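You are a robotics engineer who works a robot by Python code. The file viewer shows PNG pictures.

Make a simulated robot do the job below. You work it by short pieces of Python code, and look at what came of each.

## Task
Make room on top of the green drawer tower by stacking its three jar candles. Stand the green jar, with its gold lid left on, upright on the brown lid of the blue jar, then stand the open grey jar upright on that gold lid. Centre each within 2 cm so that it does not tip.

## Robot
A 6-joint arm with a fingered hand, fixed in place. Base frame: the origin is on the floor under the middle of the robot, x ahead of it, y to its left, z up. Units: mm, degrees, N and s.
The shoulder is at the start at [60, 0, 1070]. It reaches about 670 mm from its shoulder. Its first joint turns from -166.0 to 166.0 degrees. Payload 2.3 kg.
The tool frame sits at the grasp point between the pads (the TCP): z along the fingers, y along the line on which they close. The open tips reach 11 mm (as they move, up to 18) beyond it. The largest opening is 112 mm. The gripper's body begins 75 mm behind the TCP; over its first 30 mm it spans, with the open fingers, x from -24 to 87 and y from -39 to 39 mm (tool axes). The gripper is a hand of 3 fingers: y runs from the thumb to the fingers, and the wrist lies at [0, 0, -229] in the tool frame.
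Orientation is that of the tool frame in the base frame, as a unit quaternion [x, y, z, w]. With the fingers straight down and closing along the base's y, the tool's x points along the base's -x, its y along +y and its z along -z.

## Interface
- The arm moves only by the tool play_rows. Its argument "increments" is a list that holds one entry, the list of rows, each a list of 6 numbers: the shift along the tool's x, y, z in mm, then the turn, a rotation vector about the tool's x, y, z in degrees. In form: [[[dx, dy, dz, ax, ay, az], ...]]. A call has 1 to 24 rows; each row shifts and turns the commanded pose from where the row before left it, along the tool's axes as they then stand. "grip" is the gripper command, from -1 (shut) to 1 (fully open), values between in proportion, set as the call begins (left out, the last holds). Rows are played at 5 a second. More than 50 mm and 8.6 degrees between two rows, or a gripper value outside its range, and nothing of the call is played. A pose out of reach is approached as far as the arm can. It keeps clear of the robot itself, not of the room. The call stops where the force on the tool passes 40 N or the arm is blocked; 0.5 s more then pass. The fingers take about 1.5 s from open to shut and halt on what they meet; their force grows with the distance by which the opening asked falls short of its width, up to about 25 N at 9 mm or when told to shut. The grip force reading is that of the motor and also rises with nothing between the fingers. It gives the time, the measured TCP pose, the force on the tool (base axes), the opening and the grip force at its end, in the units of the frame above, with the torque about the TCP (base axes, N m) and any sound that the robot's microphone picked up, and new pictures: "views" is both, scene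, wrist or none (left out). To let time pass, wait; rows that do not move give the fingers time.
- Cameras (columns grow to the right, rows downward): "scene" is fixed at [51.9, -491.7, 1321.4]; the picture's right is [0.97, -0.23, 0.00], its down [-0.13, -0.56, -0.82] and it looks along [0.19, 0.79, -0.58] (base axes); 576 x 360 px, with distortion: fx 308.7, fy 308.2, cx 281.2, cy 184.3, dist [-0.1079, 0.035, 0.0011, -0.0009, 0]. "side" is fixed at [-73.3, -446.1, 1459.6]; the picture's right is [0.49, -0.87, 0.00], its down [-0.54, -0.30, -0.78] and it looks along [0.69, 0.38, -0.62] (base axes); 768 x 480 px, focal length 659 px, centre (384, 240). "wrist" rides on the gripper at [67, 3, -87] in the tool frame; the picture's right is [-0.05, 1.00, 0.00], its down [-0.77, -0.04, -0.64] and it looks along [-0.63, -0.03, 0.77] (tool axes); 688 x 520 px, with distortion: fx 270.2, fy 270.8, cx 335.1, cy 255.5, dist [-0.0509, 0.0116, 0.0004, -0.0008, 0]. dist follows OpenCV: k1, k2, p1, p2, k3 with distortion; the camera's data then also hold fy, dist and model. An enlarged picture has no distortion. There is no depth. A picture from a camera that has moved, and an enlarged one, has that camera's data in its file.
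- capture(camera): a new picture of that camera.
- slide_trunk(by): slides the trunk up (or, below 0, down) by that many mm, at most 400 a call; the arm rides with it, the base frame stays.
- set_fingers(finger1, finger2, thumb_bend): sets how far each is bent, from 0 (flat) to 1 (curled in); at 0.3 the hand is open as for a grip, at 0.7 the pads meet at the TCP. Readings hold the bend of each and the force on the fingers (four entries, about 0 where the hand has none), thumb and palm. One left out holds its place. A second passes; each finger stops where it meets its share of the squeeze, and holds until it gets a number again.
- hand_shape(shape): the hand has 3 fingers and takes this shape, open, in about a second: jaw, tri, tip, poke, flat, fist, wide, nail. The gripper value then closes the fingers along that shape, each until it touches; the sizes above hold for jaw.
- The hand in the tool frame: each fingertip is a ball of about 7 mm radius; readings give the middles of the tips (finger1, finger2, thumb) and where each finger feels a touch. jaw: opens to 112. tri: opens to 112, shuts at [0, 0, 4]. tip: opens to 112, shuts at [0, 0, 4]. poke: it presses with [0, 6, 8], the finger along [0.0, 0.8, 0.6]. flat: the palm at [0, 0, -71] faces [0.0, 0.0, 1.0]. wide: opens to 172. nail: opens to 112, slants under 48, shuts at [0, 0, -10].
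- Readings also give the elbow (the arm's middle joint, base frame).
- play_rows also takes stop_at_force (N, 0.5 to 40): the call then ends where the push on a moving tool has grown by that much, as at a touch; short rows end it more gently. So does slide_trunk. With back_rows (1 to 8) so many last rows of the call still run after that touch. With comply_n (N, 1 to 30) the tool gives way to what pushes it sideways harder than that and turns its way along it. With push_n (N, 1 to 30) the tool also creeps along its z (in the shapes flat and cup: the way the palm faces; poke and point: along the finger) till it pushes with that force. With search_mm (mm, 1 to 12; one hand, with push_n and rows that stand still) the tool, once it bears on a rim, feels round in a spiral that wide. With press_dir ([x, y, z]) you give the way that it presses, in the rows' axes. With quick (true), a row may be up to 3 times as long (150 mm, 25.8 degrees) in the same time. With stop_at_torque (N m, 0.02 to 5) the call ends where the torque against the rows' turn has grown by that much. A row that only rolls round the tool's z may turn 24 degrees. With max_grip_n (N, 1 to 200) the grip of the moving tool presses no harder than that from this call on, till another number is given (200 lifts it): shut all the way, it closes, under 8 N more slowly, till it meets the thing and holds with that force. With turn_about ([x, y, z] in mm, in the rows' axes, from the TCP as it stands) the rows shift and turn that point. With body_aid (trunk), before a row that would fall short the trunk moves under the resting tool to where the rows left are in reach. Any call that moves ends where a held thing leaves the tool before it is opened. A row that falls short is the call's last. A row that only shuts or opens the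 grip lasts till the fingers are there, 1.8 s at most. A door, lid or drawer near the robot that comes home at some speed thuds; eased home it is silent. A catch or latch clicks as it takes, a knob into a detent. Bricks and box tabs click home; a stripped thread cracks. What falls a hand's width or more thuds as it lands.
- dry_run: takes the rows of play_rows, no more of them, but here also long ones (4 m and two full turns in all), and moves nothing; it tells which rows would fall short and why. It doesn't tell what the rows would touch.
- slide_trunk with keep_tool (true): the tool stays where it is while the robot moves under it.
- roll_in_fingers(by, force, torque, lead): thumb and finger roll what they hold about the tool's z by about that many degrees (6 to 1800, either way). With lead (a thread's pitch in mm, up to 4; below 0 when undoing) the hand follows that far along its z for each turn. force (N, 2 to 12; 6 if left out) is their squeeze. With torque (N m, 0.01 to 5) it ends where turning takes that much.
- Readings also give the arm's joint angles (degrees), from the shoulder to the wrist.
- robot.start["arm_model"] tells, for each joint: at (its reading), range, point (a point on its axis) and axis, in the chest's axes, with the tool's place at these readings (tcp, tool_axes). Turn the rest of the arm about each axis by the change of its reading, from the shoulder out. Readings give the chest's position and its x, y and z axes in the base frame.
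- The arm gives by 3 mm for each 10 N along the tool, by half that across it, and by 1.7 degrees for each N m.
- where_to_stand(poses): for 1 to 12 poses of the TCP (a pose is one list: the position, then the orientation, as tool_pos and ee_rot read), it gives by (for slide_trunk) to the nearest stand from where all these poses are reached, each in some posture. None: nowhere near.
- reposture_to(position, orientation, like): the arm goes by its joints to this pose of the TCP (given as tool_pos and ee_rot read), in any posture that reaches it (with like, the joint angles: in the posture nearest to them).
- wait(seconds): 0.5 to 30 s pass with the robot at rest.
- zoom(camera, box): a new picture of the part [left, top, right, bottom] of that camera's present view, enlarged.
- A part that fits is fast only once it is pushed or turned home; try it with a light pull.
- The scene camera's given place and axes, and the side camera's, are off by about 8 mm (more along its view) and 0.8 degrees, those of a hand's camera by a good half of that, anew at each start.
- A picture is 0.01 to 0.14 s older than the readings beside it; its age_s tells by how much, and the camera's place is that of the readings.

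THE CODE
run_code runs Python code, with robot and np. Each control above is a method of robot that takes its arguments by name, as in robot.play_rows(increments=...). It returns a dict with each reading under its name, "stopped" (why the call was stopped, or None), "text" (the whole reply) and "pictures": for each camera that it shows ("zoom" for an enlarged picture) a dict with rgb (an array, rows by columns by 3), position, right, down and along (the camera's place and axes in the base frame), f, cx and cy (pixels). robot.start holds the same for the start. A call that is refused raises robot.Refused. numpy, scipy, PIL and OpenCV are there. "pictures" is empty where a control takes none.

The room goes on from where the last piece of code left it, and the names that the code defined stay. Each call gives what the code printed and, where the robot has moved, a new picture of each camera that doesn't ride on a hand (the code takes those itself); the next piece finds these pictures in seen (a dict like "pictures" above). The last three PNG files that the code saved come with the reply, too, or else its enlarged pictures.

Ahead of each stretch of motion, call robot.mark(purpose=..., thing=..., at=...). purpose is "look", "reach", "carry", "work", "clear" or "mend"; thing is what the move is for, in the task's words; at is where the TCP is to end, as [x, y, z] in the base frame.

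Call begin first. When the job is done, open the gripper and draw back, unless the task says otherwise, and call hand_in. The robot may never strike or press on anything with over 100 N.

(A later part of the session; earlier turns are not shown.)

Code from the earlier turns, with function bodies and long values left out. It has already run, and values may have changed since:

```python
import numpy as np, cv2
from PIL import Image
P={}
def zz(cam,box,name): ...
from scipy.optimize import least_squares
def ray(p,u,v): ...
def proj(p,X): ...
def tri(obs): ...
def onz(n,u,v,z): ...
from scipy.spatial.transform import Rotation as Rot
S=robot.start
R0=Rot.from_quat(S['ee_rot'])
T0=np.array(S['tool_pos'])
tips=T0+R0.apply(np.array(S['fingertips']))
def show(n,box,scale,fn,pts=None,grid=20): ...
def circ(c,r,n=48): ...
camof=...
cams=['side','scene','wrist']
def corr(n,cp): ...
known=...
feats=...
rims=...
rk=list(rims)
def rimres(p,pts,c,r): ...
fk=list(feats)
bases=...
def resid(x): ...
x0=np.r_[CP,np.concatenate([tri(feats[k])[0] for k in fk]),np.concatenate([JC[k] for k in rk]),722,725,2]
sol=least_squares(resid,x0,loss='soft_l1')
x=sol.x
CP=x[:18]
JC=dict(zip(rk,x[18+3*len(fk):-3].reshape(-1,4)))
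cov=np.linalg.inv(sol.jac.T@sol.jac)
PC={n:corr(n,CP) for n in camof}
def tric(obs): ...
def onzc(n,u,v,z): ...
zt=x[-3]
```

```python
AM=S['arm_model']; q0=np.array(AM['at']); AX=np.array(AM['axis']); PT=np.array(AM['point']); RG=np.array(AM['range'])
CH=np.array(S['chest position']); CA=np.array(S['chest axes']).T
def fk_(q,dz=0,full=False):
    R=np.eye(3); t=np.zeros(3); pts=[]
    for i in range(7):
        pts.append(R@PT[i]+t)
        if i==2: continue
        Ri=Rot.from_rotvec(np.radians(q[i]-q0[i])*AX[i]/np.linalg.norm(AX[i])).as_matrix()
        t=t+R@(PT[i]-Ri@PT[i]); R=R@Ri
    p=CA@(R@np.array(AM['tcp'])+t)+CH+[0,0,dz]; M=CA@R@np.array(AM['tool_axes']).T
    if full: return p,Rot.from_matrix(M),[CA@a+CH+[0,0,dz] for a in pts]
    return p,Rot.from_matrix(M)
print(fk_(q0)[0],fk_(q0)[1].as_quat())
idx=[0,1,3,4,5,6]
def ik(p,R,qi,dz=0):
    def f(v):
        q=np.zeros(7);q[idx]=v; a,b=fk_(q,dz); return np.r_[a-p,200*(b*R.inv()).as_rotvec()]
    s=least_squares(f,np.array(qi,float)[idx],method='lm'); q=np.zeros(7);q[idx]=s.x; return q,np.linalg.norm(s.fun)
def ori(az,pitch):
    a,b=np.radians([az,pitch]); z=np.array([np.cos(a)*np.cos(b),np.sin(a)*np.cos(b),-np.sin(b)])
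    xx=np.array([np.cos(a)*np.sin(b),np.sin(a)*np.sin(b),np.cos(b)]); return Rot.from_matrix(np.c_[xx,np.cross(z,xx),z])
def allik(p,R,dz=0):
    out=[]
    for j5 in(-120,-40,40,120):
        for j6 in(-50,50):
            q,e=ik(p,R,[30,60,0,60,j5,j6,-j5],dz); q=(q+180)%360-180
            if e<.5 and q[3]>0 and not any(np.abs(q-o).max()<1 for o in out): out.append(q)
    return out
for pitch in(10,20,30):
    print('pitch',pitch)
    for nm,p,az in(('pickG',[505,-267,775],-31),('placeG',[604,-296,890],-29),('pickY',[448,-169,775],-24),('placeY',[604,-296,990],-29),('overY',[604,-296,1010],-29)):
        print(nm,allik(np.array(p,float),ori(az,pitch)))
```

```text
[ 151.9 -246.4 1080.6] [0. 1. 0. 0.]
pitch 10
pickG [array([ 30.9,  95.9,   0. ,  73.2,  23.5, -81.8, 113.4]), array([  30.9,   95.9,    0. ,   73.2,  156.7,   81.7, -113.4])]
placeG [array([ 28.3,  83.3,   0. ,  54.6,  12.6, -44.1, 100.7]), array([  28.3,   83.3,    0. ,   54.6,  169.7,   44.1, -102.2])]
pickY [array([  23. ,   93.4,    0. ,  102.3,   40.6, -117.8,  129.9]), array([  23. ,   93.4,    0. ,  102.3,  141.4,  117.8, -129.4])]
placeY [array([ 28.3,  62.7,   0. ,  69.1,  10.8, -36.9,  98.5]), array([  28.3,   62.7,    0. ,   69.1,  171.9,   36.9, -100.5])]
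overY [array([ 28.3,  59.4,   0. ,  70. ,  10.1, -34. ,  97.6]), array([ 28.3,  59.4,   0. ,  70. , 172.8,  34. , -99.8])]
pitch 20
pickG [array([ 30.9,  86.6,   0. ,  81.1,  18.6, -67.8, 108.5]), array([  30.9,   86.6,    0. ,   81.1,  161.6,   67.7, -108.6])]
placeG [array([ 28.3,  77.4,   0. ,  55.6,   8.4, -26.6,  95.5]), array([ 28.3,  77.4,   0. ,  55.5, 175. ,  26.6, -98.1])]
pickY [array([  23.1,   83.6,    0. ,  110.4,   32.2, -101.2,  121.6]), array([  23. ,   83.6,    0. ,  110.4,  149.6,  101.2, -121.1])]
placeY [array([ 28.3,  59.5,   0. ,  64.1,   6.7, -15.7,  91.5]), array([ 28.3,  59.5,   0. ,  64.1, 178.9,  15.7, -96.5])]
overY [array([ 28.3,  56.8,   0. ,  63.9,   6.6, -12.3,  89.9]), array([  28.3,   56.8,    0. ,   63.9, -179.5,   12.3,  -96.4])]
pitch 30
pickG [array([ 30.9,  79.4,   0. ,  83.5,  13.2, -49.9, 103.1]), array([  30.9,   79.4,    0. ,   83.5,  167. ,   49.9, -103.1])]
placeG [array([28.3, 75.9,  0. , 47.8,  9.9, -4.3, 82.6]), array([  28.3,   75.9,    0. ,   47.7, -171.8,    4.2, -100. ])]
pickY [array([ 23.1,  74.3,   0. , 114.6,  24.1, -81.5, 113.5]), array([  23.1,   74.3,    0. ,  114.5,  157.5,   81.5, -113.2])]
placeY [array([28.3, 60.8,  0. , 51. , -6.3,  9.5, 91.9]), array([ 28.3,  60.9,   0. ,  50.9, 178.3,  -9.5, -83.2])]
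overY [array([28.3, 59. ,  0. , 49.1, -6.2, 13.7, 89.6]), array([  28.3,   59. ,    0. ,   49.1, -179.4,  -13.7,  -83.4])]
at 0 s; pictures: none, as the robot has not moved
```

```python
ZT=719.8
def handpts(close=0.0):
    # centre lines with radii; close = mm that each tip has moved in
    out=[]
    for xs,sg,rad in((0,-1,[10.5,11,9.5,7.5]),(10,1,[9,9.5,8.5,7]),(-10,1,[9,9.5,8.5,7])):
        ch=np.array([[25,-78],[47.4,-40],[58.5,-13.7],[63.3,4]],float)
        a=np.radians(close/1.43); c,s=np.cos(a),np.sin(a); d=ch-ch[0]
        ch=ch[0]+np.c_[d[:,0]*c-d[:,1]*s,d[:,0]*s+d[:,1]*c]
        for i in range(3):
            for t in np.linspace(0,1,7):
                y,z=ch[i]*(1-t)+ch[i+1]*t; out.append([xs,sg*y,z,rad[i]*(1-t)+rad[i+1]*t])
    fing=np.array(out); palm=[]
    for z,ax,ay in((-74,24,39),(-90,24,39),(-105,26,39),(-116,36,39),(-150,42,42),(-229,48,48)):
        for a in np.linspace(0,2*np.pi,32,endpoint=False):
            palm.append([ax*np.sign(np.cos(a))*abs(np.cos(a))**.6,ay*np.sign(np.sin(a))*abs(np.sin(a))**.6,z,0])
    return fing,np.array(palm)
def dcyl(X,c,r,z0,z1):
    dr=np.hypot(X[:,0]-c[0],X[:,1]-c[1])-r; dz=np.maximum(X[:,2]-z1,z0-X[:,2])
    return np.where((dr>0)&(dz>0),np.hypot(dr,dz),np.maximum(dr,dz))
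def clear(p,R,pts,c,r,z0,z1): return (dcyl(p+R.apply(pts[:,:3]),c,r,z0,z1)-pts[:,3])
def gpose(c,az,pitch,z,back):
    a=np.radians(az); return np.array([c[0]-back*np.cos(a),c[1]-back*np.sin(a),z]),ori(az,pitch)
G,B,Y=JC['gold'],JC['brown'],JC['grey']
fo,pa=handpts(0); fc,_=handpts(9)
for pitch in(25,30,33):
  for az in(-10,-25,-35,-45,-55):
    p,R=gpose(G,az,pitch,790,14)
    print(pitch,az,'grey f %.1f palm %.1f | blue %.1f | own open %.1f palm %.1f | closed body %.1f lid %.1f'%(clear(p,R,fo,Y,Y[3],ZT,Y[2]).min(),clear(p,R,pa,Y,Y[3],ZT,Y[2]).min(),clear(p,R,fo,B,B[3],ZT,B[2]).min(),clear(p,R,fo,G,G[3],ZT,G[2]).min(),clear(p,R,pa,G,G[3],ZT,G[2]).min(),clear(p,R,fc,G,47.2,ZT,G[2]).min(),clear(p,R,fc,G,48.4,G[2]-6,G[2]).min()), ik(p,R,[30,80,0,80,15,-50,100])[0])
for pitch in(27,30,33):
  for az in(-20,-29,-35,-40):
    for z in(902,925):
      p,R=gpose(B,az,pitch,z,14); print(pitch,az,z,allik(p,R))
```

```text
25 -10 grey f -6.2 palm 11.4 | blue 65.2 | own open 5.3 palm 34.4 | closed body -1.2 lid -0.6 [ 44.8  81.4   0.   78.3 -27.9 -57.4 120.5]
25 -25 grey f -3.2 palm 2.3 | blue 65.6 | own open 5.3 palm 34.4 | closed body -1.2 lid -0.6 [ 35.3  78.8   0.   87.3   4.2 -60.1 109.3]
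25 -35 grey f -0.2 palm 1.5 | blue 55.8 | own open 5.3 palm 34.4 | closed body -1.2 lid -0.6 [ 28.1  78.7   0.   87.8  24.2 -60.4 104.2]
25 -45 grey f 3.4 palm 1.3 | blue 45.3 | own open 5.3 palm 34.4 | closed body -1.2 lid -0.6 [ 21.3  79.8   0.   83.8  44.  -58.7  97.2]
25 -55 grey f 4.2 palm 1.3 | blue 34.4 | own open 5.3 palm 34.4 | closed body -1.2 lid -0.6 [ 15.6  82.3   0.   75.2  65.  -57.1  86.5]
30 -10 grey f -4.2 palm 16.2 | blue 64.7 | own open 4.5 palm 35.5 | closed body -1.5 lid -1.8 [ 43.9  78.1   0.   79.  -33.  -49.2 121.7]
30 -25 grey f -0.1 palm 8.9 | blue 65.8 | own open 4.5 palm 35.5 | closed body -1.5 lid -1.8 [ 35.   75.5   0.   87.6   0.7 -50.6 107.5]
30 -35 grey f 3.2 palm 8.2 | blue 55.9 | own open 4.5 palm 35.5 | closed body -1.5 lid -1.8 [ 28.3  75.4   0.   88.1  21.7 -50.8 100.6]
30 -45 grey f 7.6 palm 8.0 | blue 45.5 | own open 4.5 palm 35.5 | closed body -1.5 lid -1.8 [ 22.   76.5   0.   84.3  43.  -49.8  92.1]
30 -55 grey f 9.9 palm 8.0 | blue 34.6 | own open 4.5 palm 35.5 | closed body -1.5 lid -1.8 [ 16.6  79.1   0.   76.1  65.9 -49.4  80.2]
33 -10 grey f -3.3 palm 19.2 | blue 64.4 | own open 4.0 palm 36.5 | closed body -1.7 lid -2.4 [ 43.3  76.5   0.   78.8 -36.9 -44.2 123.4]
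33 -25 grey f 1.7 palm 12.9 | blue 65.9 | own open 4.0 palm 36.5 | closed body -1.7 lid -2.4 [ 34.8  73.8   0.   87.2  -1.7 -44.7 106.7]
33 -35 grey f 5.3 palm 12.2 | blue 56.0 | own open 4.0 palm 36.5 | closed body -1.7 lid -2.4 [ 28.4  73.7   0.   87.6  20.5 -44.8  98.3]
33 -45 grey f 10.0 palm 11.9 | blue 45.6 | own open 4.0 palm 36.5 | closed body -1.7 lid -2.4 [ 22.4  74.8   0.   84.   43.  -44.2  88.4]
33 -55 grey f 13.1 palm 11.9 | blue 34.7 | own open 4.0 palm 36.5 | closed body -1.7 lid -2.4 [ 17.2  77.5   0.   76.   67.4 -44.7  75.4]
27 -20 902 [array([ 33. ,  73.1,   0. ,  53.3, -48.9, -16.8, 140.4]), array([ 33. ,  73.1,   0. ,  53.4, 122.8,  16.8, -48.2])]
27 -20 925 [array([ 33. ,  69. ,   0. ,  55.6, -55.7, -15.6, 146.8]), array([ 33. ,  68.9,   0. ,  55.6, 116.6,  15.6, -41.2])]
27 -29 902 [array([ 28.3,  71.9,   0. ,  56.2,   6.3, -12.8,  90.5]), array([  28.3,   71.9,    0. ,   56.1, -180. ,   12.8,  -96.1])]
27 -29 925 [array([ 28.3,  67.7,   0. ,  58.3,   6.4, -10.4,  89.2]), array([  28.3,   67.7,    0. ,   58.3, -178.6,   10.4,  -96.2])]
27 -35 902 [array([  25.1,   72.6,    0. ,   54.6, -141.6,   15.2, -130.7]), array([ 25.2,  72.6,   0. ,  54.6,  45.8, -15.2,  57.1])]
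27 -35 925 [array([  25.1,   68.4,    0. ,   56.7, -134.8,   13.5, -136.9]), array([ 25.2,  68.4,   0. ,  56.8,  51.8, -13.6,  50.1])]
27 -40 902 [array([  22.6,   74.2,    0. ,   51. , -119. ,   19.6, -151.8]), array([ 22.6,  74.2,   0. ,  51. ,  70.7, -19.6,  38.2])]
27 -40 925 [array([ 22.6,  70. ,   0. ,  53.4,  76.4, -18.8,  31.9]), array([  22.6,   70. ,    0. ,   53.3, -112.9,   18.8, -157.7])]
30 -20 902 [array([ 32.8,  73.2,   0. ,  49.9, -73.9, -13.2, 163.8]), array([ 32.8,  73.2,   0. ,  50. ,  99.7,  13.2, -23.1])]
30 -20 925 [array([ 32.8,  69.2,   0. ,  51.9, -84.5, -12.9, 174.4]), array([ 32.8,  69.2,   0. ,  51.9,  89.4,  12.8, -12.4])]
30 -29 902 [array([28.3, 71.9,  0. , 52.9,  8.2, -5.6, 85. ]), array([  28.3,   71.9,    0. ,   52.9, -174.3,    5.6,  -98.1])]
30 -29 925 [array([28.3, 67.9,  0. , 54.7, 13. , -3.1, 78.9]), array([  28.3,   67.9,    0. ,   54.7, -167.9,    3.1, -103.2])]
30 -35 902 [array([  25.3,   72.6,    0. ,   51.2, -115.3,   10.5, -154.9]), array([ 25.3,  72.6,   0. ,  51.3,  69.7, -10.5,  30.8])]
30 -35 925 [array([25.3, 68.6,  0. , 53.2, 82.7, -9.8, 17.2]), array([  25.3,   68.6,    0. ,   53.1, -101.8,    9.8, -168.1])]
30 -40 902 [array([ 22.8,  74.4,   0. ,  47.5,  91.5, -17.1,  16. ]), array([  22.8,   74.4,    0. ,   47.5,  -96.9,   17.1, -172.8])]
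30 -40 925 [array([ 22.8,  70.3,   0. ,  49.6,  99.1, -17.2,   8.2]), array([ 22.8,  70.3,   0. ,  49.5, -89.4,  17.2, 179.3])]
33 -20 902 [array([  32.6,   74. ,    0. ,   45.3, -108.6,  -13.2, -161.3]), array([32.6, 74. ,  0. , 45.4, 65.1, 13.2, 11.7])]
33 -20 925 [array([  32.6,   70.1,    0. ,   47. , -117.7,  -14.4, -151.5]), array([32.6, 70.1,  0. , 47.1, 55.4, 14.3, 21. ])]
33 -29 902 [array([ 28.3,  72.5,   0. ,  48.6, -16.4,   2.3, 105.6]), array([ 28.3,  72.5,   0. ,  48.6, 164.2,  -2.3, -72.7])]
33 -29 925 [array([28.3, 68.7,  0. , 50.1, -8.6,  4.9, 96.5]), array([ 28.3,  68.7,   0. ,  50.1, 173.6,  -4.9, -80.8])]
33 -35 902 [array([ 25.4,  73.3,   0. ,  46.8, 114.3, -10. , -14.2]), array([ 25.4,  73.3,   0. ,  46.8, -70.4,  10. , 160.5])]
33 -35 925 [array([ 25.4,  69.5,   0. ,  48.4, 126.9, -11.2, -26.5]), array([ 25.4,  69.5,   0. ,  48.4, -58.5,  11.2, 147.7])]
33 -40 902 [array([ 23.1,  75.3,   0. ,  42.6, 117.9, -17.8, -10.3]), array([ 23.1,  75.3,   0. ,  42.6, -70.9,  17.8, 160.5])]
33 -40 925 [array([ 23.1,  71.3,   0. ,  44.4, 124.9, -18.9, -17. ]), array([ 23.1,  71.3,   0. ,  44.4, -64.6,  18.9, 153.4])]
at 0 s; pictures: none, as the robot has not moved
```

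```python
pg,Rg=gpose(G,-45,30,790,14)
pre,_=gpose(G,-45,30,875,14+70)
qpre,e=ik(pre,Rg,[22,70,0,100,40,-50,92]); print(pre,qpre,e)
for t in np.linspace(0,1,11):
    q=q0+(qpre-q0)*t; p,R,pts=fk_(q,full=True)
    X=p+R.apply(np.r_[fo,pa][:,:3]); cam=p+R.apply([80,0,-87])
    print(round(t,1),p,'z',R.apply([0,0,1]),'minz',X[:,2].min().round(),'cam',cam,'wrist',pts[5])
print(robot.where_to_stand(poses=[list(pre)+list(Rg.as_quat()),list(pg)+list(Rg.as_quat())]+[list(gpose(B,-40,30,z,14)[0])+list(ori(-40,30).as_quat()) for z in(902,925)])['text'])
def rows_from(poses,p,R):
    rows=[]
    for p2,R2 in poses:
        rows.append([float(v) for v in np.r_[R.inv().apply(p2-p),np.degrees((R.inv()*R2).as_rotvec())]]); p,R=p2,R2
    return rows
d0=fk_(q0)[0]-T0
poses=[fk_(q0+(qpre-q0)*t) for t in np.linspace(0,1,25)[1:]]
rows=rows_from(poses,T0,R0)
print(np.linalg.norm(np.array(rows)[:,:3],axis=1),np.linalg.norm(np.array(rows)[:,3:],axis=1))
print(robot.dry_run(increments=[rows])['text'])
```

```text
[ 453.8 -212.9  875. ] [ 16.   50.7   0.  118.7  48.7 -59.5  99.4] 2.8557664138293706e-13
0.0 [ 151.9 -246.4 1080.6] z [ 0.  0. -1.] minz 1077.0 cam [  71.9 -246.3 1167.6] wrist [ 151.9 -246.3 1309.4]
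0.1 [ 194.7 -268.1 1048.7] z [ 0.1 -0.1 -1. ] minz 1039.0 cam [ 114.3 -288.1 1133. ] wrist [ 182.2 -252.7 1276.7]
0.2 [ 243.8 -281.1 1018.1] z [ 0.1 -0.1 -1. ] minz 1002.0 cam [ 167.1 -316.9 1100.6] wrist [ 212.3 -251.9 1242.8]
0.3 [ 294.3 -285.3  989.7] z [ 0.2 -0.2 -1. ] minz 967.0 cam [ 223.6 -331.8 1072.1] wrist [ 240.8 -244.2 1208.3]
0.4 [ 341.8 -282.3  964. ] z [ 0.3 -0.2 -0.9] minz 935.0 cam [ 277.5 -334.  1048.7] wrist [ 266.4 -230.3 1173.7]
0.5 [ 382.7 -274.5  941.1] z [ 0.4 -0.3 -0.9] minz 906.0 cam [ 324.5 -326.  1030.2] wrist [ 288.  -211.  1139.4]
0.6 [ 414.9 -264.   920.8] z [ 0.5 -0.3 -0.8] minz 883.0 cam [ 362.4 -310.1 1016.1] wrist [ 304.6 -187.3 1106. ]
0.7 [ 437.3 -252.3  903.2] z [ 0.5 -0.4 -0.7] minz 866.0 cam [ 390.6 -287.9 1005.8] wrist [ 315.8 -160.3 1073.9]
0.8 [ 450.2 -240.2  889.1] z [ 0.6 -0.5 -0.7] minz 856.0 cam [ 410.  -260.1  998.4] wrist [ 321.  -131.4 1043.5]
0.9 [ 454.9 -227.4  879.4] z [ 0.6 -0.5 -0.6] minz 855.0 cam [ 422.1 -226.9  992.9] wrist [ 320.2 -101.9 1015.2]
1.0 [ 453.8 -212.9  875. ] z [ 0.6 -0.6 -0.5] minz 864.0 cam [ 428.8 -187.9  987.8] wrist [313.6 -72.8 989.4]
by: None
[24.5 24.2 24.6 24.8 24.7 24.5 24.  23.3 22.5 21.4 20.2 18.9 17.5 16.  14.5 13.  11.5 10.1  8.8  7.7  6.9  6.4  6.3  6.5] [8.2 8.1 7.8 7.5 7.2 6.9 6.6 6.4 6.1 5.9 5.7 5.5 5.4 5.3 5.2 5.3 5.4 5.5 5.7 5.9 6.1 6.4 6.7 7. ]
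every row is in reach
fingertips at the last pose, as now bent (base frame): [[418.0, -263.0, 881.0], [411.0, -256.0, 863.0], [502.0, -171.0, 873.0]]
at 0 s; pictures: scene, side
```

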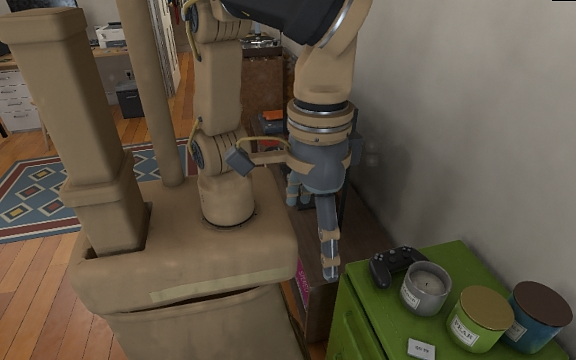

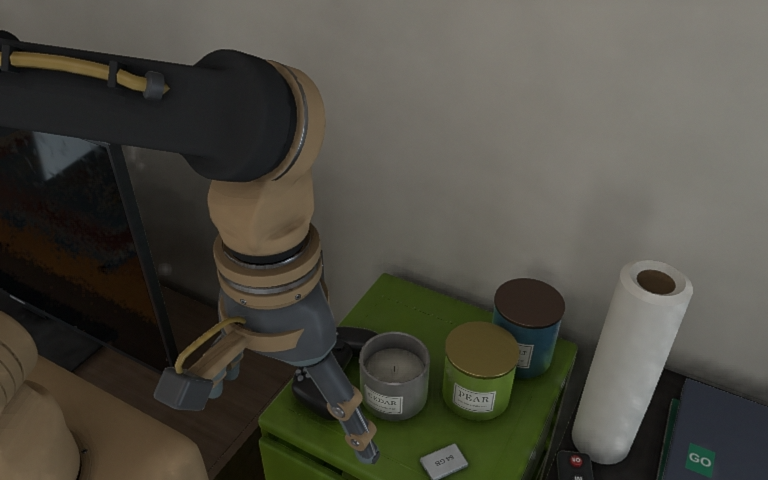

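```python
def wts(*ps): 
    r=robot.where_to_stand(poses=[[float(v) for v in list(p)+list(R.as_quat())] for p,R in ps]); return r['text']
print('pre',wts((pre,Rg)),'grasp',wts((pg,Rg)))
for pitch in(15,20,25,30):
    for az in(-29,-40):
        print(pitch,az,[wts(gpose(B,az,pitch,z,14)) for z in(902,925,1000)])
```

```text
pre by: 0.0 grasp by: -100.0
15 -29 ['by: -100.0', 'by: -100.0', 'by: 0.0']
15 -40 ['by: -100.0', 'by: -100.0', 'by: 0.0']
20 -29 ['by: -100.0', 'by: -100.0', 'by: 0.0']
20 -40 ['by: -100.0', 'by: -100.0', 'by: 0.0']
25 -29 ['by: -100.0', 'by: 0.0', 'by: 0.0']
25 -40 ['by: -100.0', 'by: 0.0', 'by: 0.0']
30 -29 ['by: 0.0', 'by: 0.0', 'by: 0.0']
30 -40 ['by: None', 'by: None', 'by: None']
at 0 s; pictures: scene, side
```

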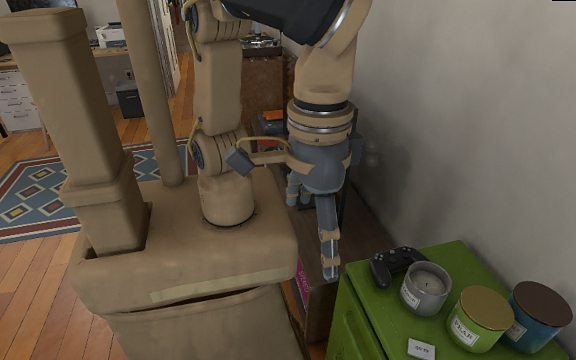

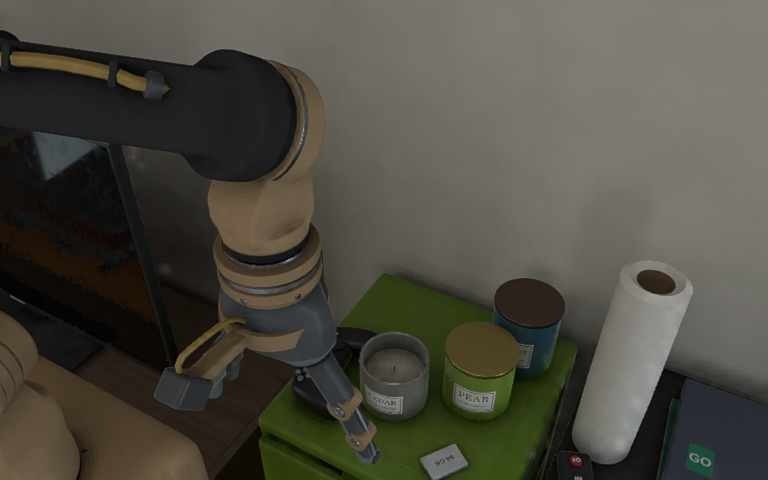

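```python
way=[fk_(q0+(qpre-q0)*t) for t in np.linspace(0,1,13)[1:]]
for az2,pitch in((-29,30),(-35,30),(-40,30),(-35,27),(-40,27)):
    pg,Rg=gpose(G,-45,pitch,790,14)
    ps=way+[(pg,Rg),(pg+[0,0,130],Rg),gpose(B,az2,pitch,925,14),gpose(B,az2,pitch,902,14)]
    print(az2,pitch,robot.dry_run(increments=[rows_from(ps,T0,R0)])['text'])
```

```text
-29 30 every row is in reach
fingertips at the last pose, as now bent (base frame): [[579.0, -353.0, 907.0], [571.0, -348.0, 890.0], [635.0, -240.0, 900.0]]
-35 30 every row is in reach
fingertips at the last pose, as now bent (base frame): [[574.0, -349.0, 908.0], [566.0, -343.0, 890.0], [641.0, -243.0, 900.0]]
-40 30 every row is in reach
fingertips at the last pose, as now bent (base frame): [[570.0, -345.0, 907.0], [562.0, -339.0, 890.0], [646.0, -246.0, 900.0]]
-35 27 every row is in reach
fingertips at the last pose, as now bent (base frame): [[574.0, -349.0, 908.0], [566.0, -343.0, 890.0], [641.0, -243.0, 900.0]]
-40 27 every row is in reach
fingertips at the last pose, as now bent (base frame): [[570.0, -345.0, 908.0], [563.0, -339.0, 890.0], [646.0, -246.0, 900.0]]
at 0 s; pictures: scene, side
```

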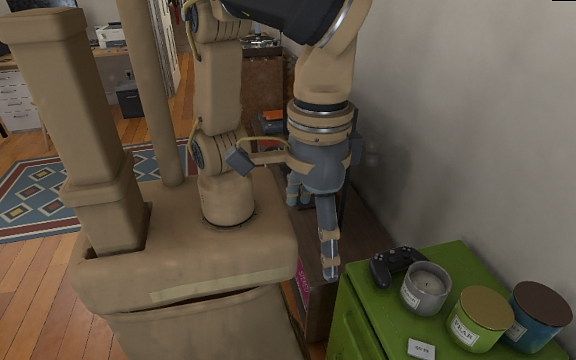

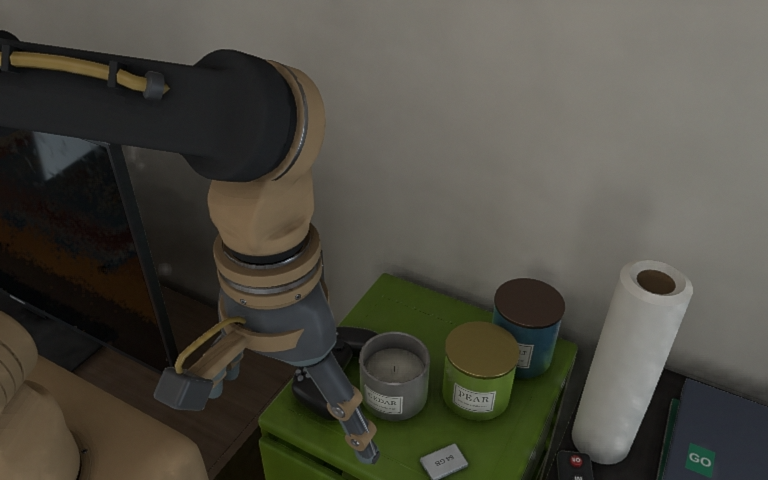

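```python
pg,Rg=gpose(G,-45,30,790,14)
pre,_=gpose(G,-45,30,878,14+70)
qpre,e=ik(pre,Rg,qpre)
def st(r):
    global cur
    cur=r
    print({k:r[k] for k in('stopped','clock','tool_pos','ee_rot','wrist_force','moment','width','finger_force','bend','finger forces','fingertips','joint angles','chest position') if k in r})
    R=Rot.from_quat(r['ee_rot']); z=R.apply([0,0,1]); y=R.apply([0,1,0])
    print('az %.1f pitch %.1f roll %.1f'%(np.degrees(np.arctan2(z[1],z[0])),-np.degrees(np.arcsin(z[2])),np.degrees(np.arcsin(y[2]))))
robot.mark(purpose='reach',thing='green jar',at=[float(v) for v in pre])
r=robot.reposture_to(position=[float(v) for v in pre],orientation=[float(v) for v in Rg.as_quat()],like=[float(v) for v in qpre]); st(r)
r1=r
w=robot.capture(camera='wrist'); P['wA']=w['pictures']['wrist']; Image.fromarray(P['wA']['rgb']).save('wA.png')
```

```text
{'stopped': None, 'clock': 3.8, 'tool_pos': [454.8, -211.4, 878.2], 'ee_rot': [0.8, -0.332, 0.461, 0.192], 'wrist_force': [0.7, -0.1, -0.2], 'moment': [-0.04, 0.0, -0.03], 'width': 112.0, 'finger_force': 0.0, 'bend': [0.3, 0.3, 0.3], 'finger forces': [0.0, 0.0, 0.0, 0.1, 0.1, 0.1], 'fingertips': [[10.1, 63.3, 3.2], [-10.0, 62.3, 4.2], [0.4, -64.4, 4.5]], 'joint angles': [16.1, 50.0, 0.0, 118.9, 48.6, -59.0, 98.9], 'chest position': [-1.3, 1.7, 1070.1]}
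az -45.1 pitch 30.1 roll 0.1
at 4 s; pictures: scene, side, wA.png
```

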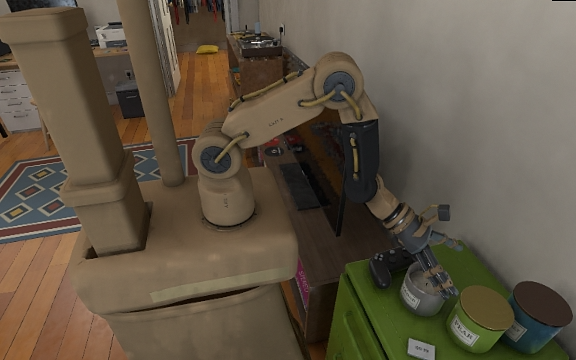

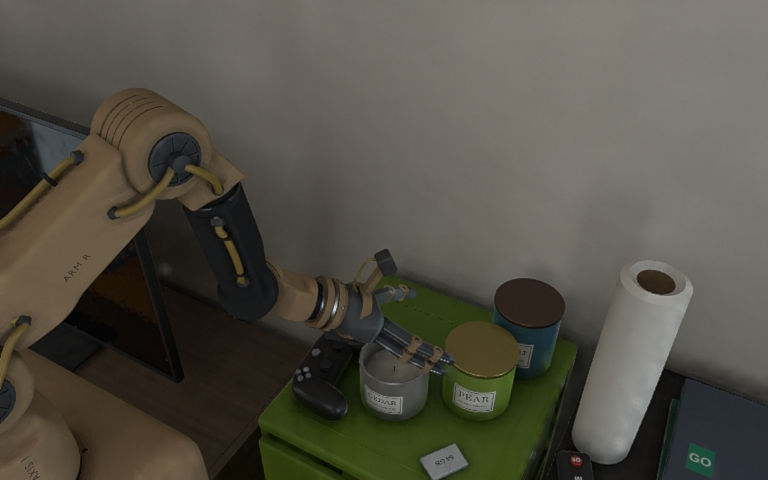

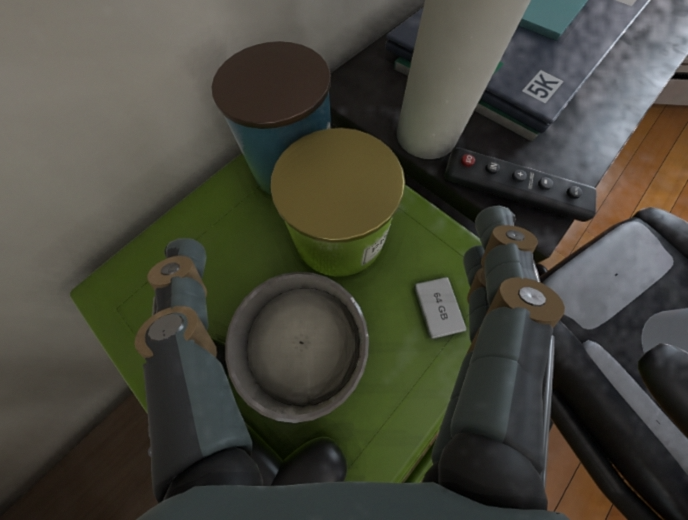

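```python
np.set_printoptions(precision=3)
zz('wrist',[195,30,425,285],'wB');camof['wB']='wrist'
zz('wrist',[210,255,480,490],'wC');camof['wC']='wrist'
zz('side',[280,240,500,430],'s5');camof['s5']='side'
np.set_printoptions(precision=1)
```

```text
wB {'position': array([ 423.5, -184.9,  979.8]), 'right': array([-0.723, -0.69 , -0.042]), 'down': array([-0.636,  0.688, -0.349]), 'along': array([ 0.27 , -0.226, -0.936]), 'f': 527.4, 'cx': 394.9, 'cy': 457.8, 'age_s': 0.041} (516, 688, 3)
wC {'position': array([ 423.5, -184.9,  979.8]), 'right': array([-0.723, -0.69 , -0.042]), 'down': array([-0.636,  0.688, -0.349]), 'along': array([ 0.27 , -0.226, -0.936]), 'f': 569.3, 'cx': 321.0, 'cy': 1.0, 'age_s': 0.041} (516, 688, 3)
s5 {'position': array([ -73.3, -446.1, 1459.6]), 'right': array([ 0.486, -0.874,  0.   ]), 'down': array([-0.542, -0.301, -0.784]), 'along': array([ 0.685,  0.381, -0.621]), 'f': 1665.8, 'cx': 368.8, 'cy': 0.0, 'age_s': 0.09} (480, 768, 3)
at 4 s; pictures: wB.png, wC.png, s5.png
```

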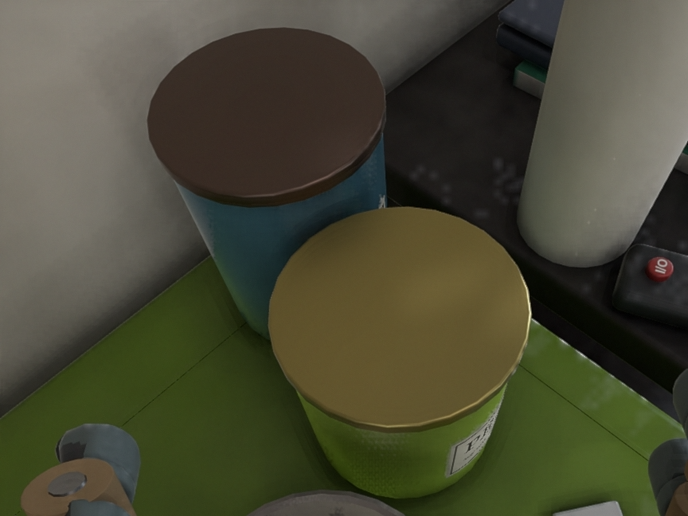

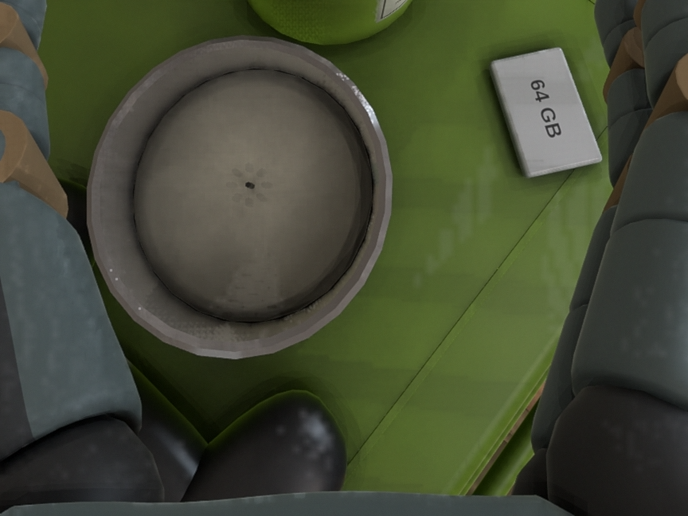

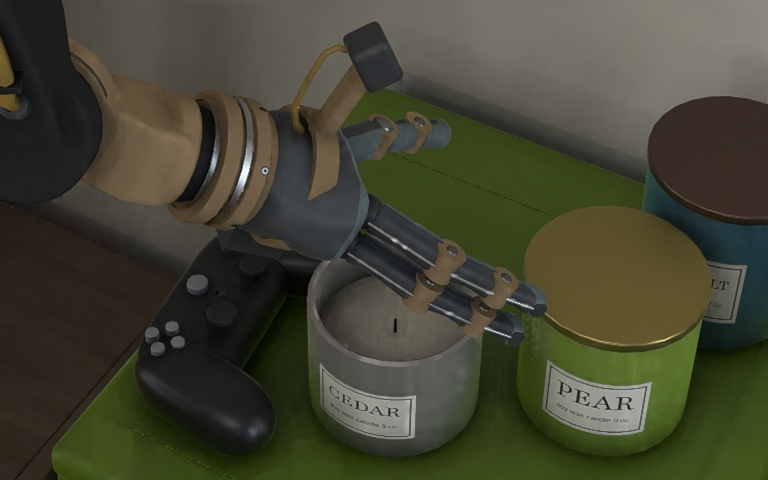

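```python
zz('scene',[370,190,480,320],'c3');camof['c3']='scene'
zz('side',[300,280,420,380],'s6');camof['s6']='side'
Image.fromarray(cv2.resize(S['pictures']['scene']['rgb'][90:210,270:390],None,fx=6,fy=6,interpolation=cv2.INTER_CUBIC)).save('a.png')
show('c3',[100,0,480,358],2,'c3b.png'); show('s6',[0,0,768,480],1,'s6b.png')
```

```text
c3 {'position': array([  51.9, -491.7, 1321.4]), 'right': array([ 1. , -0.2,  0. ]), 'down': array([-0.1, -0.6, -0.8]), 'along': array([ 0.2,  0.8, -0.6]), 'f': 800.4, 'cx': -102.1, 'cy': -15.1, 'age_s': 0.047} (358, 576, 3)
s6 {'position': array([ -73.3, -446.1, 1459.6]), 'right': array([ 0.5, -0.9,  0. ]), 'down': array([-0.5, -0.3, -0.8]), 'along': array([ 0.7,  0.4, -0.6]), 'f': 3165.1, 'cx': 499.2, 'cy': -192.0, 'age_s': 0.09} (480, 768, 3)
at 4 s; pictures: a.png, c3b.png, s6b.png
```

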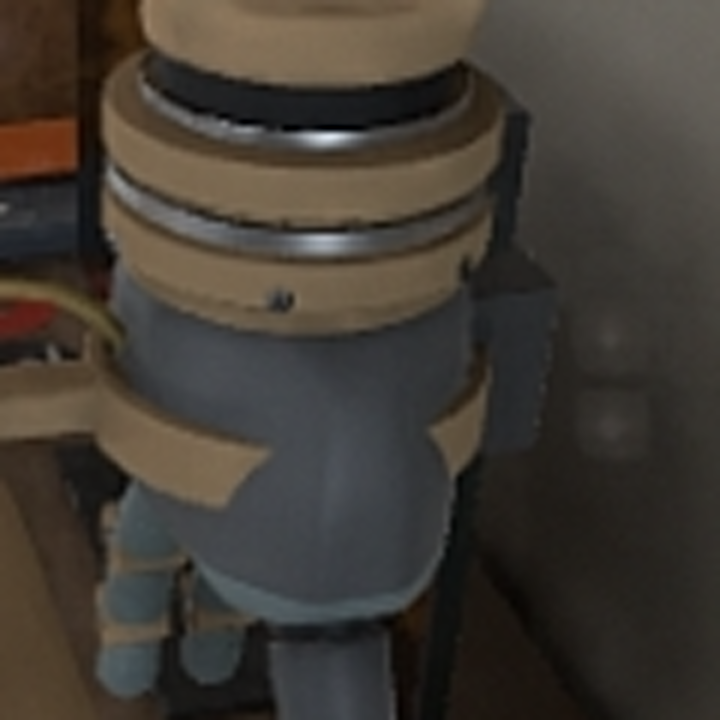

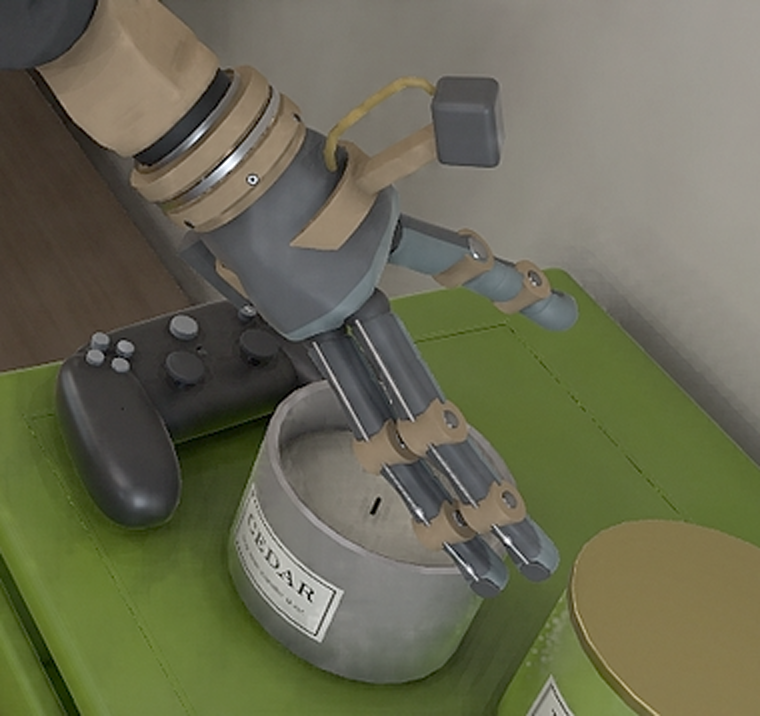

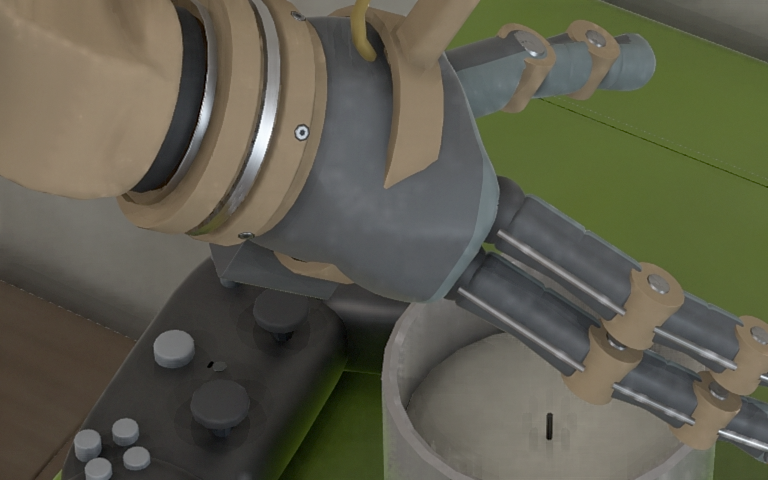

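```python
R1=Rot.from_quat(r1['ee_rot']);T1=np.array(r1['tool_pos']); tips1=T1+R1.apply(np.array(r1['fingertips']))
for n in('s5','c3','s6'): print(n,proj(corr(n,CP),tips1))
known=known[:6]+[('s5',tips1[2],436,133,2),('s6',tips1[2],628,61,3),('c3',tips1[2],378.5,155.5,1.5),('s5',tips1[0],533,299,3),('s5',tips1[1],510,328,3),('c3',tips1[0],368,279,2),('c3',tips1[1],343,287,2)]
rims['gold']['wB']=[(269,320),(280,275),(315,234),(360,213),(405,207),(460,218),(505,252),(529,300),(520,352),(490,390),(440,417),(385,425),(330,411),(287,374)]
rims['brown']['wB']=[(148,120),(160,83),(195,50),(240,32),(285,28),(335,38),(372,65),(386,100),(372,143),(335,174),(290,192),(245,197),(195,186),(160,155)]
rims['grey']['wC']=[(87,205),(97,140),(130,85),(180,50),(245,37),(310,50),(360,92),(387,150),(391,210),(372,270),(330,322),(275,352),(220,357),(160,337),(110,288)]
bases['gold']['wB']=[(325,452),(355,485),(400,498),(445,488),(475,465)]
feats['cardA']=feats['cardA'][:3]+[('wC',491,62)];feats['cardB']=feats['cardB'][:3]+[('wC',528,177)];feats['txt']=feats['txt'][:3]+[('wC',546,109)]
feats['wt']=feats['wt'][:3]+[('wC',252,186),('s6',549,415)];feats['wb']=feats['wb'][:3]+[('wC',247,184),('s6',549,439)]
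feats['red']=[('wB',660,266),('s3',414,444),('w2',213,322)]
fk=list(feats)
x0=np.r_[CP,np.concatenate([tric(feats[k]) if all(o[0] in PC for o in feats[k]) else tri(feats[k])[0] for k in fk]),np.concatenate([JC[k] for k in rk]),720,722,2]
sol=least_squares(resid,x0,loss='soft_l1')
x=sol.x; CP=x[:18]
print(np.round(CP.reshape(3,6),2).tolist()); 
for k,X in zip(fk,x[18:18+3*len(fk)].reshape(-1,3)): print(k,X)
JC=dict(zip(rk,x[18+3*len(fk):-3].reshape(-1,4))); print(JC,x[-3:])
print(np.sqrt(np.mean(sol.fun**2)), sol.fun[18:44], np.abs(sol.fun).max())
cov=np.linalg.inv(sol.jac.T@sol.jac); print(np.sqrt(np.diag(cov))[-15:])
PC={n:corr(n,CP) for n in camof}
for nm,o in(('box back',[('s6',221,278),('c3',190,127.5)]),('box front',[('s6',328,299),('c3',221.5,157)]),('f1 mid',[('s6',658,284),('c3',325,209.5)]),('f1 dist',[('s6',757,331),('c3',354,249.5)]),('th mid',[('s6',529,43),('c3',338,125)]),('th dist',[('s6',593,37),('c3',366,139)]),('palm low',[('s6',432,301),('c3',248,169)])):
    print(nm,R1.inv().apply(tric(o)-T1))
print('wrist cam tips', proj(PC['wB'],tips1))
```

```text
s5 [[528.8 300.5]
 [506.8 328.8]
 [436.1 133.3]]
c3 [[365.3 275. ]
 [340.9 283.8]
 [377.2 154.2]]
s6 [[803.2 379. ]
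 [761.4 432.8]
 [627.2  61.3]]
[[-1.34, -8.07, -2.45, -0.03, 0.17, -0.4], [5.65, -9.1, -6.49, -0.15, -0.31, 0.04], [-0.41, -2.08, 0.31, 0.25, 0.47, 0.14]]
wt [ 453.3 -172.4  782.7]
wb [ 457.2 -170.8  768. ]
pTL [ 467.8 -254.5  783.4]
pTR [ 480.7 -306.8  783.3]
pBR [ 480.9 -306.8  742.6]
pBL [ 468.2 -255.4  742.7]
cTR [ 419.3 -202.9  775.5]
cBR [ 419.4 -202.9  740.1]
cTL [ 413.1 -149.7  775.4]
cardA [ 420.2 -280.6  726.7]
cardB [ 378.4 -251.6  726.6]
txt [ 390.4 -279.4  726.9]
dash [622.9 -60.2 720.2]
dashF [362.9 -60.1 720.1]
btn [443.5 -51.3 754.3]
red [ 463.2 -426.6  741.6]
{'gold': array([ 512.1, -271.4,  817. ,   48.3]), 'brown': array([ 611.3, -299.5,  832. ,   48.6]), 'grey': array([ 455.2, -171.8,  798.4,   46.9])} [720.1 722.8   1.3]
0.6274885282823128 [-0.5 -0.  -0.2  0.1  1.   0.1  0.2  0.3  0.6 -0.   0.4 -0.2  1.1 -0.1  1.  -0.2  0.4 -0.4 -0.8  0.4 -0.4  0.2 -0.4 -1.6 -0.2 -1.1] 2.043962476638773
[1.  0.5 1.2 0.2 1.4 0.7 1.2 0.2 0.9 0.6 1.2 0.2 2.4 1.7 0.5]
box back [ -48.1    1.6 -114.3]
box front [-50.9  -1.4 -81.4]
f1 mid [ 17.   49.6 -40.7]
f1 dist [ 15.   57.1 -12.9]
th mid [  6.  -50.6 -37.6]
th dist [  5.3 -62.3 -12.3]
palm low [-17.3  30.2 -78.8]
wrist cam tips [[710.8 395.2]
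 [673.9 469.7]
 [ 94.3 454. ]]
at 4 s; pictures: none, as the robot has not moved
```

```python
sc=S['pictures']['scene']; P['c0']=sc; camof['c0']='scene'
def undist(p,uv):
    K=np.array([[p['f'],0,p['cx']],[0,p.get('fy',p['f']),p['cy']],[0,0,1]]); n=cv2.undistortPoints(np.array(uv,float).reshape(-1,1,2),K,np.array(p['dist'])).reshape(-1,2)
    return n*p['f']+[p['cx'],p['cy']]
PC['c0']=corr('c0',CP)
u0=undist(sc,[(362.2,137.4),(358.7,164.0),(355.7,130.3)])
def f(v):
    xb,hy,zb,zf=v
    return np.r_[(proj(PC['s6'],T1+R1.apply([[xb,hy,zb],[xb,hy,zf]]))-[(221,278),(328,299)]).ravel()/4,
                 (proj(PC['c3'],T1+R1.apply([[xb,hy,zb],[xb,hy,zf]]))-[(190,127.5),(221.5,157)]).ravel()/1.5,
                 (proj(PC['c0'],T0+R0.apply([[xb,-hy,zb],[xb,-hy,zf],[xb,hy,zb]]))-u0).ravel()/.7]
s=least_squares(f,[-42,12,-115,-85]);print(s.x,s.fun)
show('c2',[300,0,460,140],5,'a.png')
```

```text
[ -41.2    8.5 -117.9  -87.9] [ 1.4 -0.6  1.2 -0.5 -0.  -1.  -0.3 -2.   1.5  0.3  0.4  0.5  0.2 -0.3]
at 4 s; pictures: a.png
```

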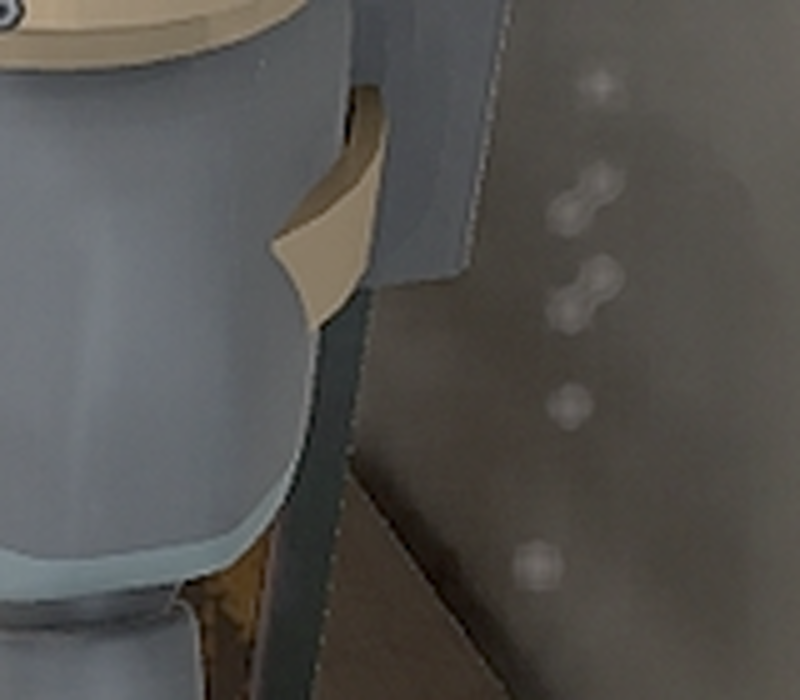

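```python
G,B,Y=JC['gold'],JC['brown'],JC['grey']; ZT=720.1
def finger(i,close):
    xs,sg,rad=((10,1,[9,9,8,7]),(-10,1,[9,9,8,7]),(0,-1,[10.5,10.5,9,7.5]))[i]
    ch=np.array([[25,-78],[49.5,-39.5],[59.3,-13],[63.3,4]],float)
    a=np.radians(close/1.43); c,s=np.cos(a),np.sin(a); d=ch-ch[0]
    ch=ch[0]+np.c_[d[:,0]*c-d[:,1]*s,d[:,0]*s+d[:,1]*c]; out=[]
    for k in range(3):
        for t in np.linspace(0,1,9):
            y,z=ch[k]*(1-t)+ch[k+1]*t; out.append([xs,sg*y,z,rad[k]*(1-t)+rad[k+1]*t])
    return np.array(out)
fo=np.concatenate([finger(i,0) for i in range(3)])
box=np.array([[-42,y,z,0] for y in(-10,0,10) for z in np.linspace(-119,-86,8)])
def dtube(X,c,r0,r1,z1):
    rr=np.hypot(X[:,0]-c[0],X[:,1]-c[1]); dr=np.maximum(rr-r1,r0-rr); dz=X[:,2]-z1
    return np.where((dr>0)&(dz>0),np.hypot(dr,dz),np.maximum(dr,dz))
for az in(-48,-54):
  for z in(786,789):
    for back in(8,12,16):
        p,R=gpose(G,az,30,z,back); s=''
        for i in range(3):
            for cl in np.arange(0,20,.25):
                F=finger(i,cl); b=clear(p,R,F,G,47.1,ZT,G[2])
                if b.min()<=0: break
            s+=' | f%d close %.1f at z%.0f lidgap %.1f'%(i,cl,F[b.argmin(),2],clear(p,R,F,G,48.5,G[2]-5,G[2]).min())
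        print(az,z,back,'grey f %.1f palm %.1f box %.1f'%(clear(p,R,fo,Y,Y[3],ZT,Y[2]).min(),clear(p,R,pa,Y,Y[3],ZT,Y[2]).min(),dtube(p+R.apply(box[:,:3]),Y,42,47,Y[2]).min()),s)
```

```text
-48 786 8 grey f 8.2 palm 3.9 box 6.6  | f0 close 6.2 at z-17 lidgap -0.2 | f1 close 9.2 at z3 lidgap 12.6 | f2 close 7.2 at z-14 lidgap 4.2
-48 786 12 grey f 6.6 palm 3.9 box 6.8  | f0 close 8.0 at z-6 lidgap 0.8 | f1 close 10.0 at z8 lidgap 14.8 | f2 close 8.2 at z-1 lidgap 6.1
-48 786 16 grey f 4.9 palm 3.9 box 5.6  | f0 close 8.8 at z-1 lidgap 2.4 | f1 close 10.8 at z8 lidgap 17.1 | f2 close 9.2 at z3 lidgap 7.9
-48 789 8 grey f 11.0 palm 6.9 box 6.6  | f0 close 6.2 at z-17 lidgap -0.9 | f1 close 9.2 at z3 lidgap 10.8 | f2 close 7.2 at z-14 lidgap 2.7
-48 789 12 grey f 9.2 palm 6.9 box 7.3  | f0 close 8.0 at z-6 lidgap -0.2 | f1 close 10.0 at z8 lidgap 13.1 | f2 close 8.2 at z-1 lidgap 4.5
-48 789 16 grey f 7.7 palm 6.9 box 7.1  | f0 close 8.8 at z-1 lidgap 1.3 | f1 close 10.8 at z8 lidgap 15.1 | f2 close 9.2 at z3 lidgap 6.3
-54 786 8 grey f 8.7 palm 3.9 box 17.0  | f0 close 6.2 at z-17 lidgap -0.2 | f1 close 9.2 at z3 lidgap 12.6 | f2 close 7.2 at z-14 lidgap 4.2
-54 786 12 grey f 7.6 palm 3.9 box 15.1  | f0 close 8.0 at z-6 lidgap 0.8 | f1 close 10.0 at z8 lidgap 14.8 | f2 close 8.2 at z-1 lidgap 6.1
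-54 786 16 grey f 6.6 palm 3.9 box 13.2  | f0 close 8.8 at z-1 lidgap 2.4 | f1 close 10.8 at z8 lidgap 17.1 | f2 close 9.2 at z3 lidgap 7.9
-54 789 8 grey f 11.4 palm 6.9 box 17.1  | f0 close 6.2 at z-17 lidgap -0.9 | f1 close 9.2 at z3 lidgap 10.8 | f2 close 7.2 at z-14 lidgap 2.7
-54 789 12 grey f 10.5 palm 6.9 box 17.3  | f0 close 8.0 at z-6 lidgap -0.2 | f1 close 10.0 at z8 lidgap 13.1 | f2 close 8.2 at z-1 lidgap 4.5
-54 789 16 grey f 9.2 palm 6.9 box 15.6  | f0 close 8.8 at z-1 lidgap 1.3 | f1 close 10.8 at z8 lidgap 15.1 | f2 close 9.2 at z3 lidgap 6.3
at 4 s; pictures: none, as the robot has not moved
```

```python
from scipy.spatial.transform import Slerp
from scipy.interpolate import CubicSpline
def now(): return np.array(cur['tool_pos'],float),Rot.from_quat(cur['ee_rot'])
def ease(n): t=np.linspace(0,1,n+1)[1:]; return 0.5-0.5*np.cos(np.pi*t)
def bez(ctrl,t):
    c=[np.array(a,float) for a in ctrl]
    while len(c)>1: c=[a*(1-t)+b*t for a,b in zip(c[:-1],c[1:])]
    return c[0]
pg,Rg=gpose(G,-52,30,787,13)
p,R=now(); sl=Slerp([0,1],Rot.concatenate([R,Rg]))
mid=pg+[-30*np.cos(np.radians(-52)),-30*np.sin(np.radians(-52)),36]
path=[(bez([p,mid,pg],t),sl(min(1,t*1.5))) for t in ease(11)]
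ok=True
for a,b in path:
    c=[clear(a,b,fo,G,48.5,ZT,G[2]).min(),clear(a,b,np.r_[fo,pa],Y,Y[3],ZT,Y[2]).min(),dtube(a+b.apply(box[:,:3]),Y,42,47,Y[2]).min(),clear(a,b,fo,B,B[3],ZT,B[2]).min()]
    print(a,np.array(c)); ok&=min(c)>3
rows=rows_from(path,p,R); d=robot.dry_run(increments=[rows])['text']; print(d)
if ok and 'every row is in reach' in d:
    robot.mark(purpose='reach',thing='green jar',at=[float(v) for v in pg])
    r=robot.play_rows(increments=[rows],grip=1); st(r); print(pg)
    w=robot.capture(camera='wrist'); P['wD']=w['pictures']['wrist']; Image.fromarray(P['wD']['rgb']).save('wD.png')
    zz('side',[340,280,560,440],'s7');camof['s7']='side'
    zz('scene',[400,240,560,360],'c4');camof['c4']='scene'
```

```text
[ 456.  -212.5  876. ] [ 66.1  68.1  87.  119.2]
[ 459.6 -215.5  869.6] [ 59.4  61.8  79.6 112.1]
[ 465.1 -220.3  859.7] [ 49.3  53.   68.6 101.5]
[ 471.8 -226.5  847.6] [37.8 44.  55.9 89.1]
[ 479.  -233.3  834.4] [26.1 36.4 42.7 76.7]
[ 486.  -240.4  821.4] [16.8 29.  30.1 65.2]
[ 492.3 -247.1  809.7] [12.5 22.3 21.5 55. ]
[ 497.4 -252.9  800. ] [ 9.5 16.4 16.9 47.3]
[ 501.1 -257.4  792.8] [ 7.4 10.7 15.2 41.5]
[ 503.4 -260.2  788.5] [ 5.9  6.3 13.7 37.8]
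[ 504.1 -261.1  787. ] [ 5.3  4.9 13.1 36.6]
every row is in reach
fingertips at the last pose, as now bent (base frame): [[459.0, -308.0, 793.0], [453.0, -300.0, 776.0], [556.0, -226.0, 785.0]]
{'stopped': None, 'clock': 6.2, 'tool_pos': [502.5, -262.1, 786.9], 'ee_rot': [0.779, -0.378, 0.45, 0.218], 'wrist_force': [0.0, 0.3, 0.5], 'moment': [-0.02, -0.02, 0.02], 'width': 112.0, 'finger_force': 0.0, 'bend': [0.3, 0.3, 0.3], 'finger forces': [0.0, 0.1, 0.1, 0.0, 0.0, 0.0], 'fingertips': [[10.1, 63.3, 3.2], [-10.0, 62.3, 4.2], [0.4, -64.4, 4.5]], 'joint angles': [18.6, 78.8, 0.0, 78.9, 57.4, -49.5, 85.2], 'chest position': [-1.1, 1.6, 1070.1]}
az -51.7 pitch 30.0 roll -0.0
[ 504.1 -261.1  787. ]
s7 {'position': array([ -73.3, -446.1, 1459.6]), 'right': array([ 0.5, -0.9,  0. ]), 'down': array([-0.5, -0.3, -0.8]), 'along': array([ 0.7,  0.4, -0.6]), 'f': 1978.2, 'cx': 186.0, 'cy': -120.0, 'age_s': 0.047} (480, 768, 3)
c4 {'position': array([  51.9, -491.7, 1321.4]), 'right': array([ 1. , -0.2,  0. ]), 'down': array([-0.1, -0.6, -0.8]), 'along': array([ 0.2,  0.8, -0.6]), 'f': 823.0, 'cx': -279.2, 'cy': -151.5, 'age_s': 0.071} (358, 576, 3)
at 6 s; pictures: scene, side, wD.png, s7.png, c4.png
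```

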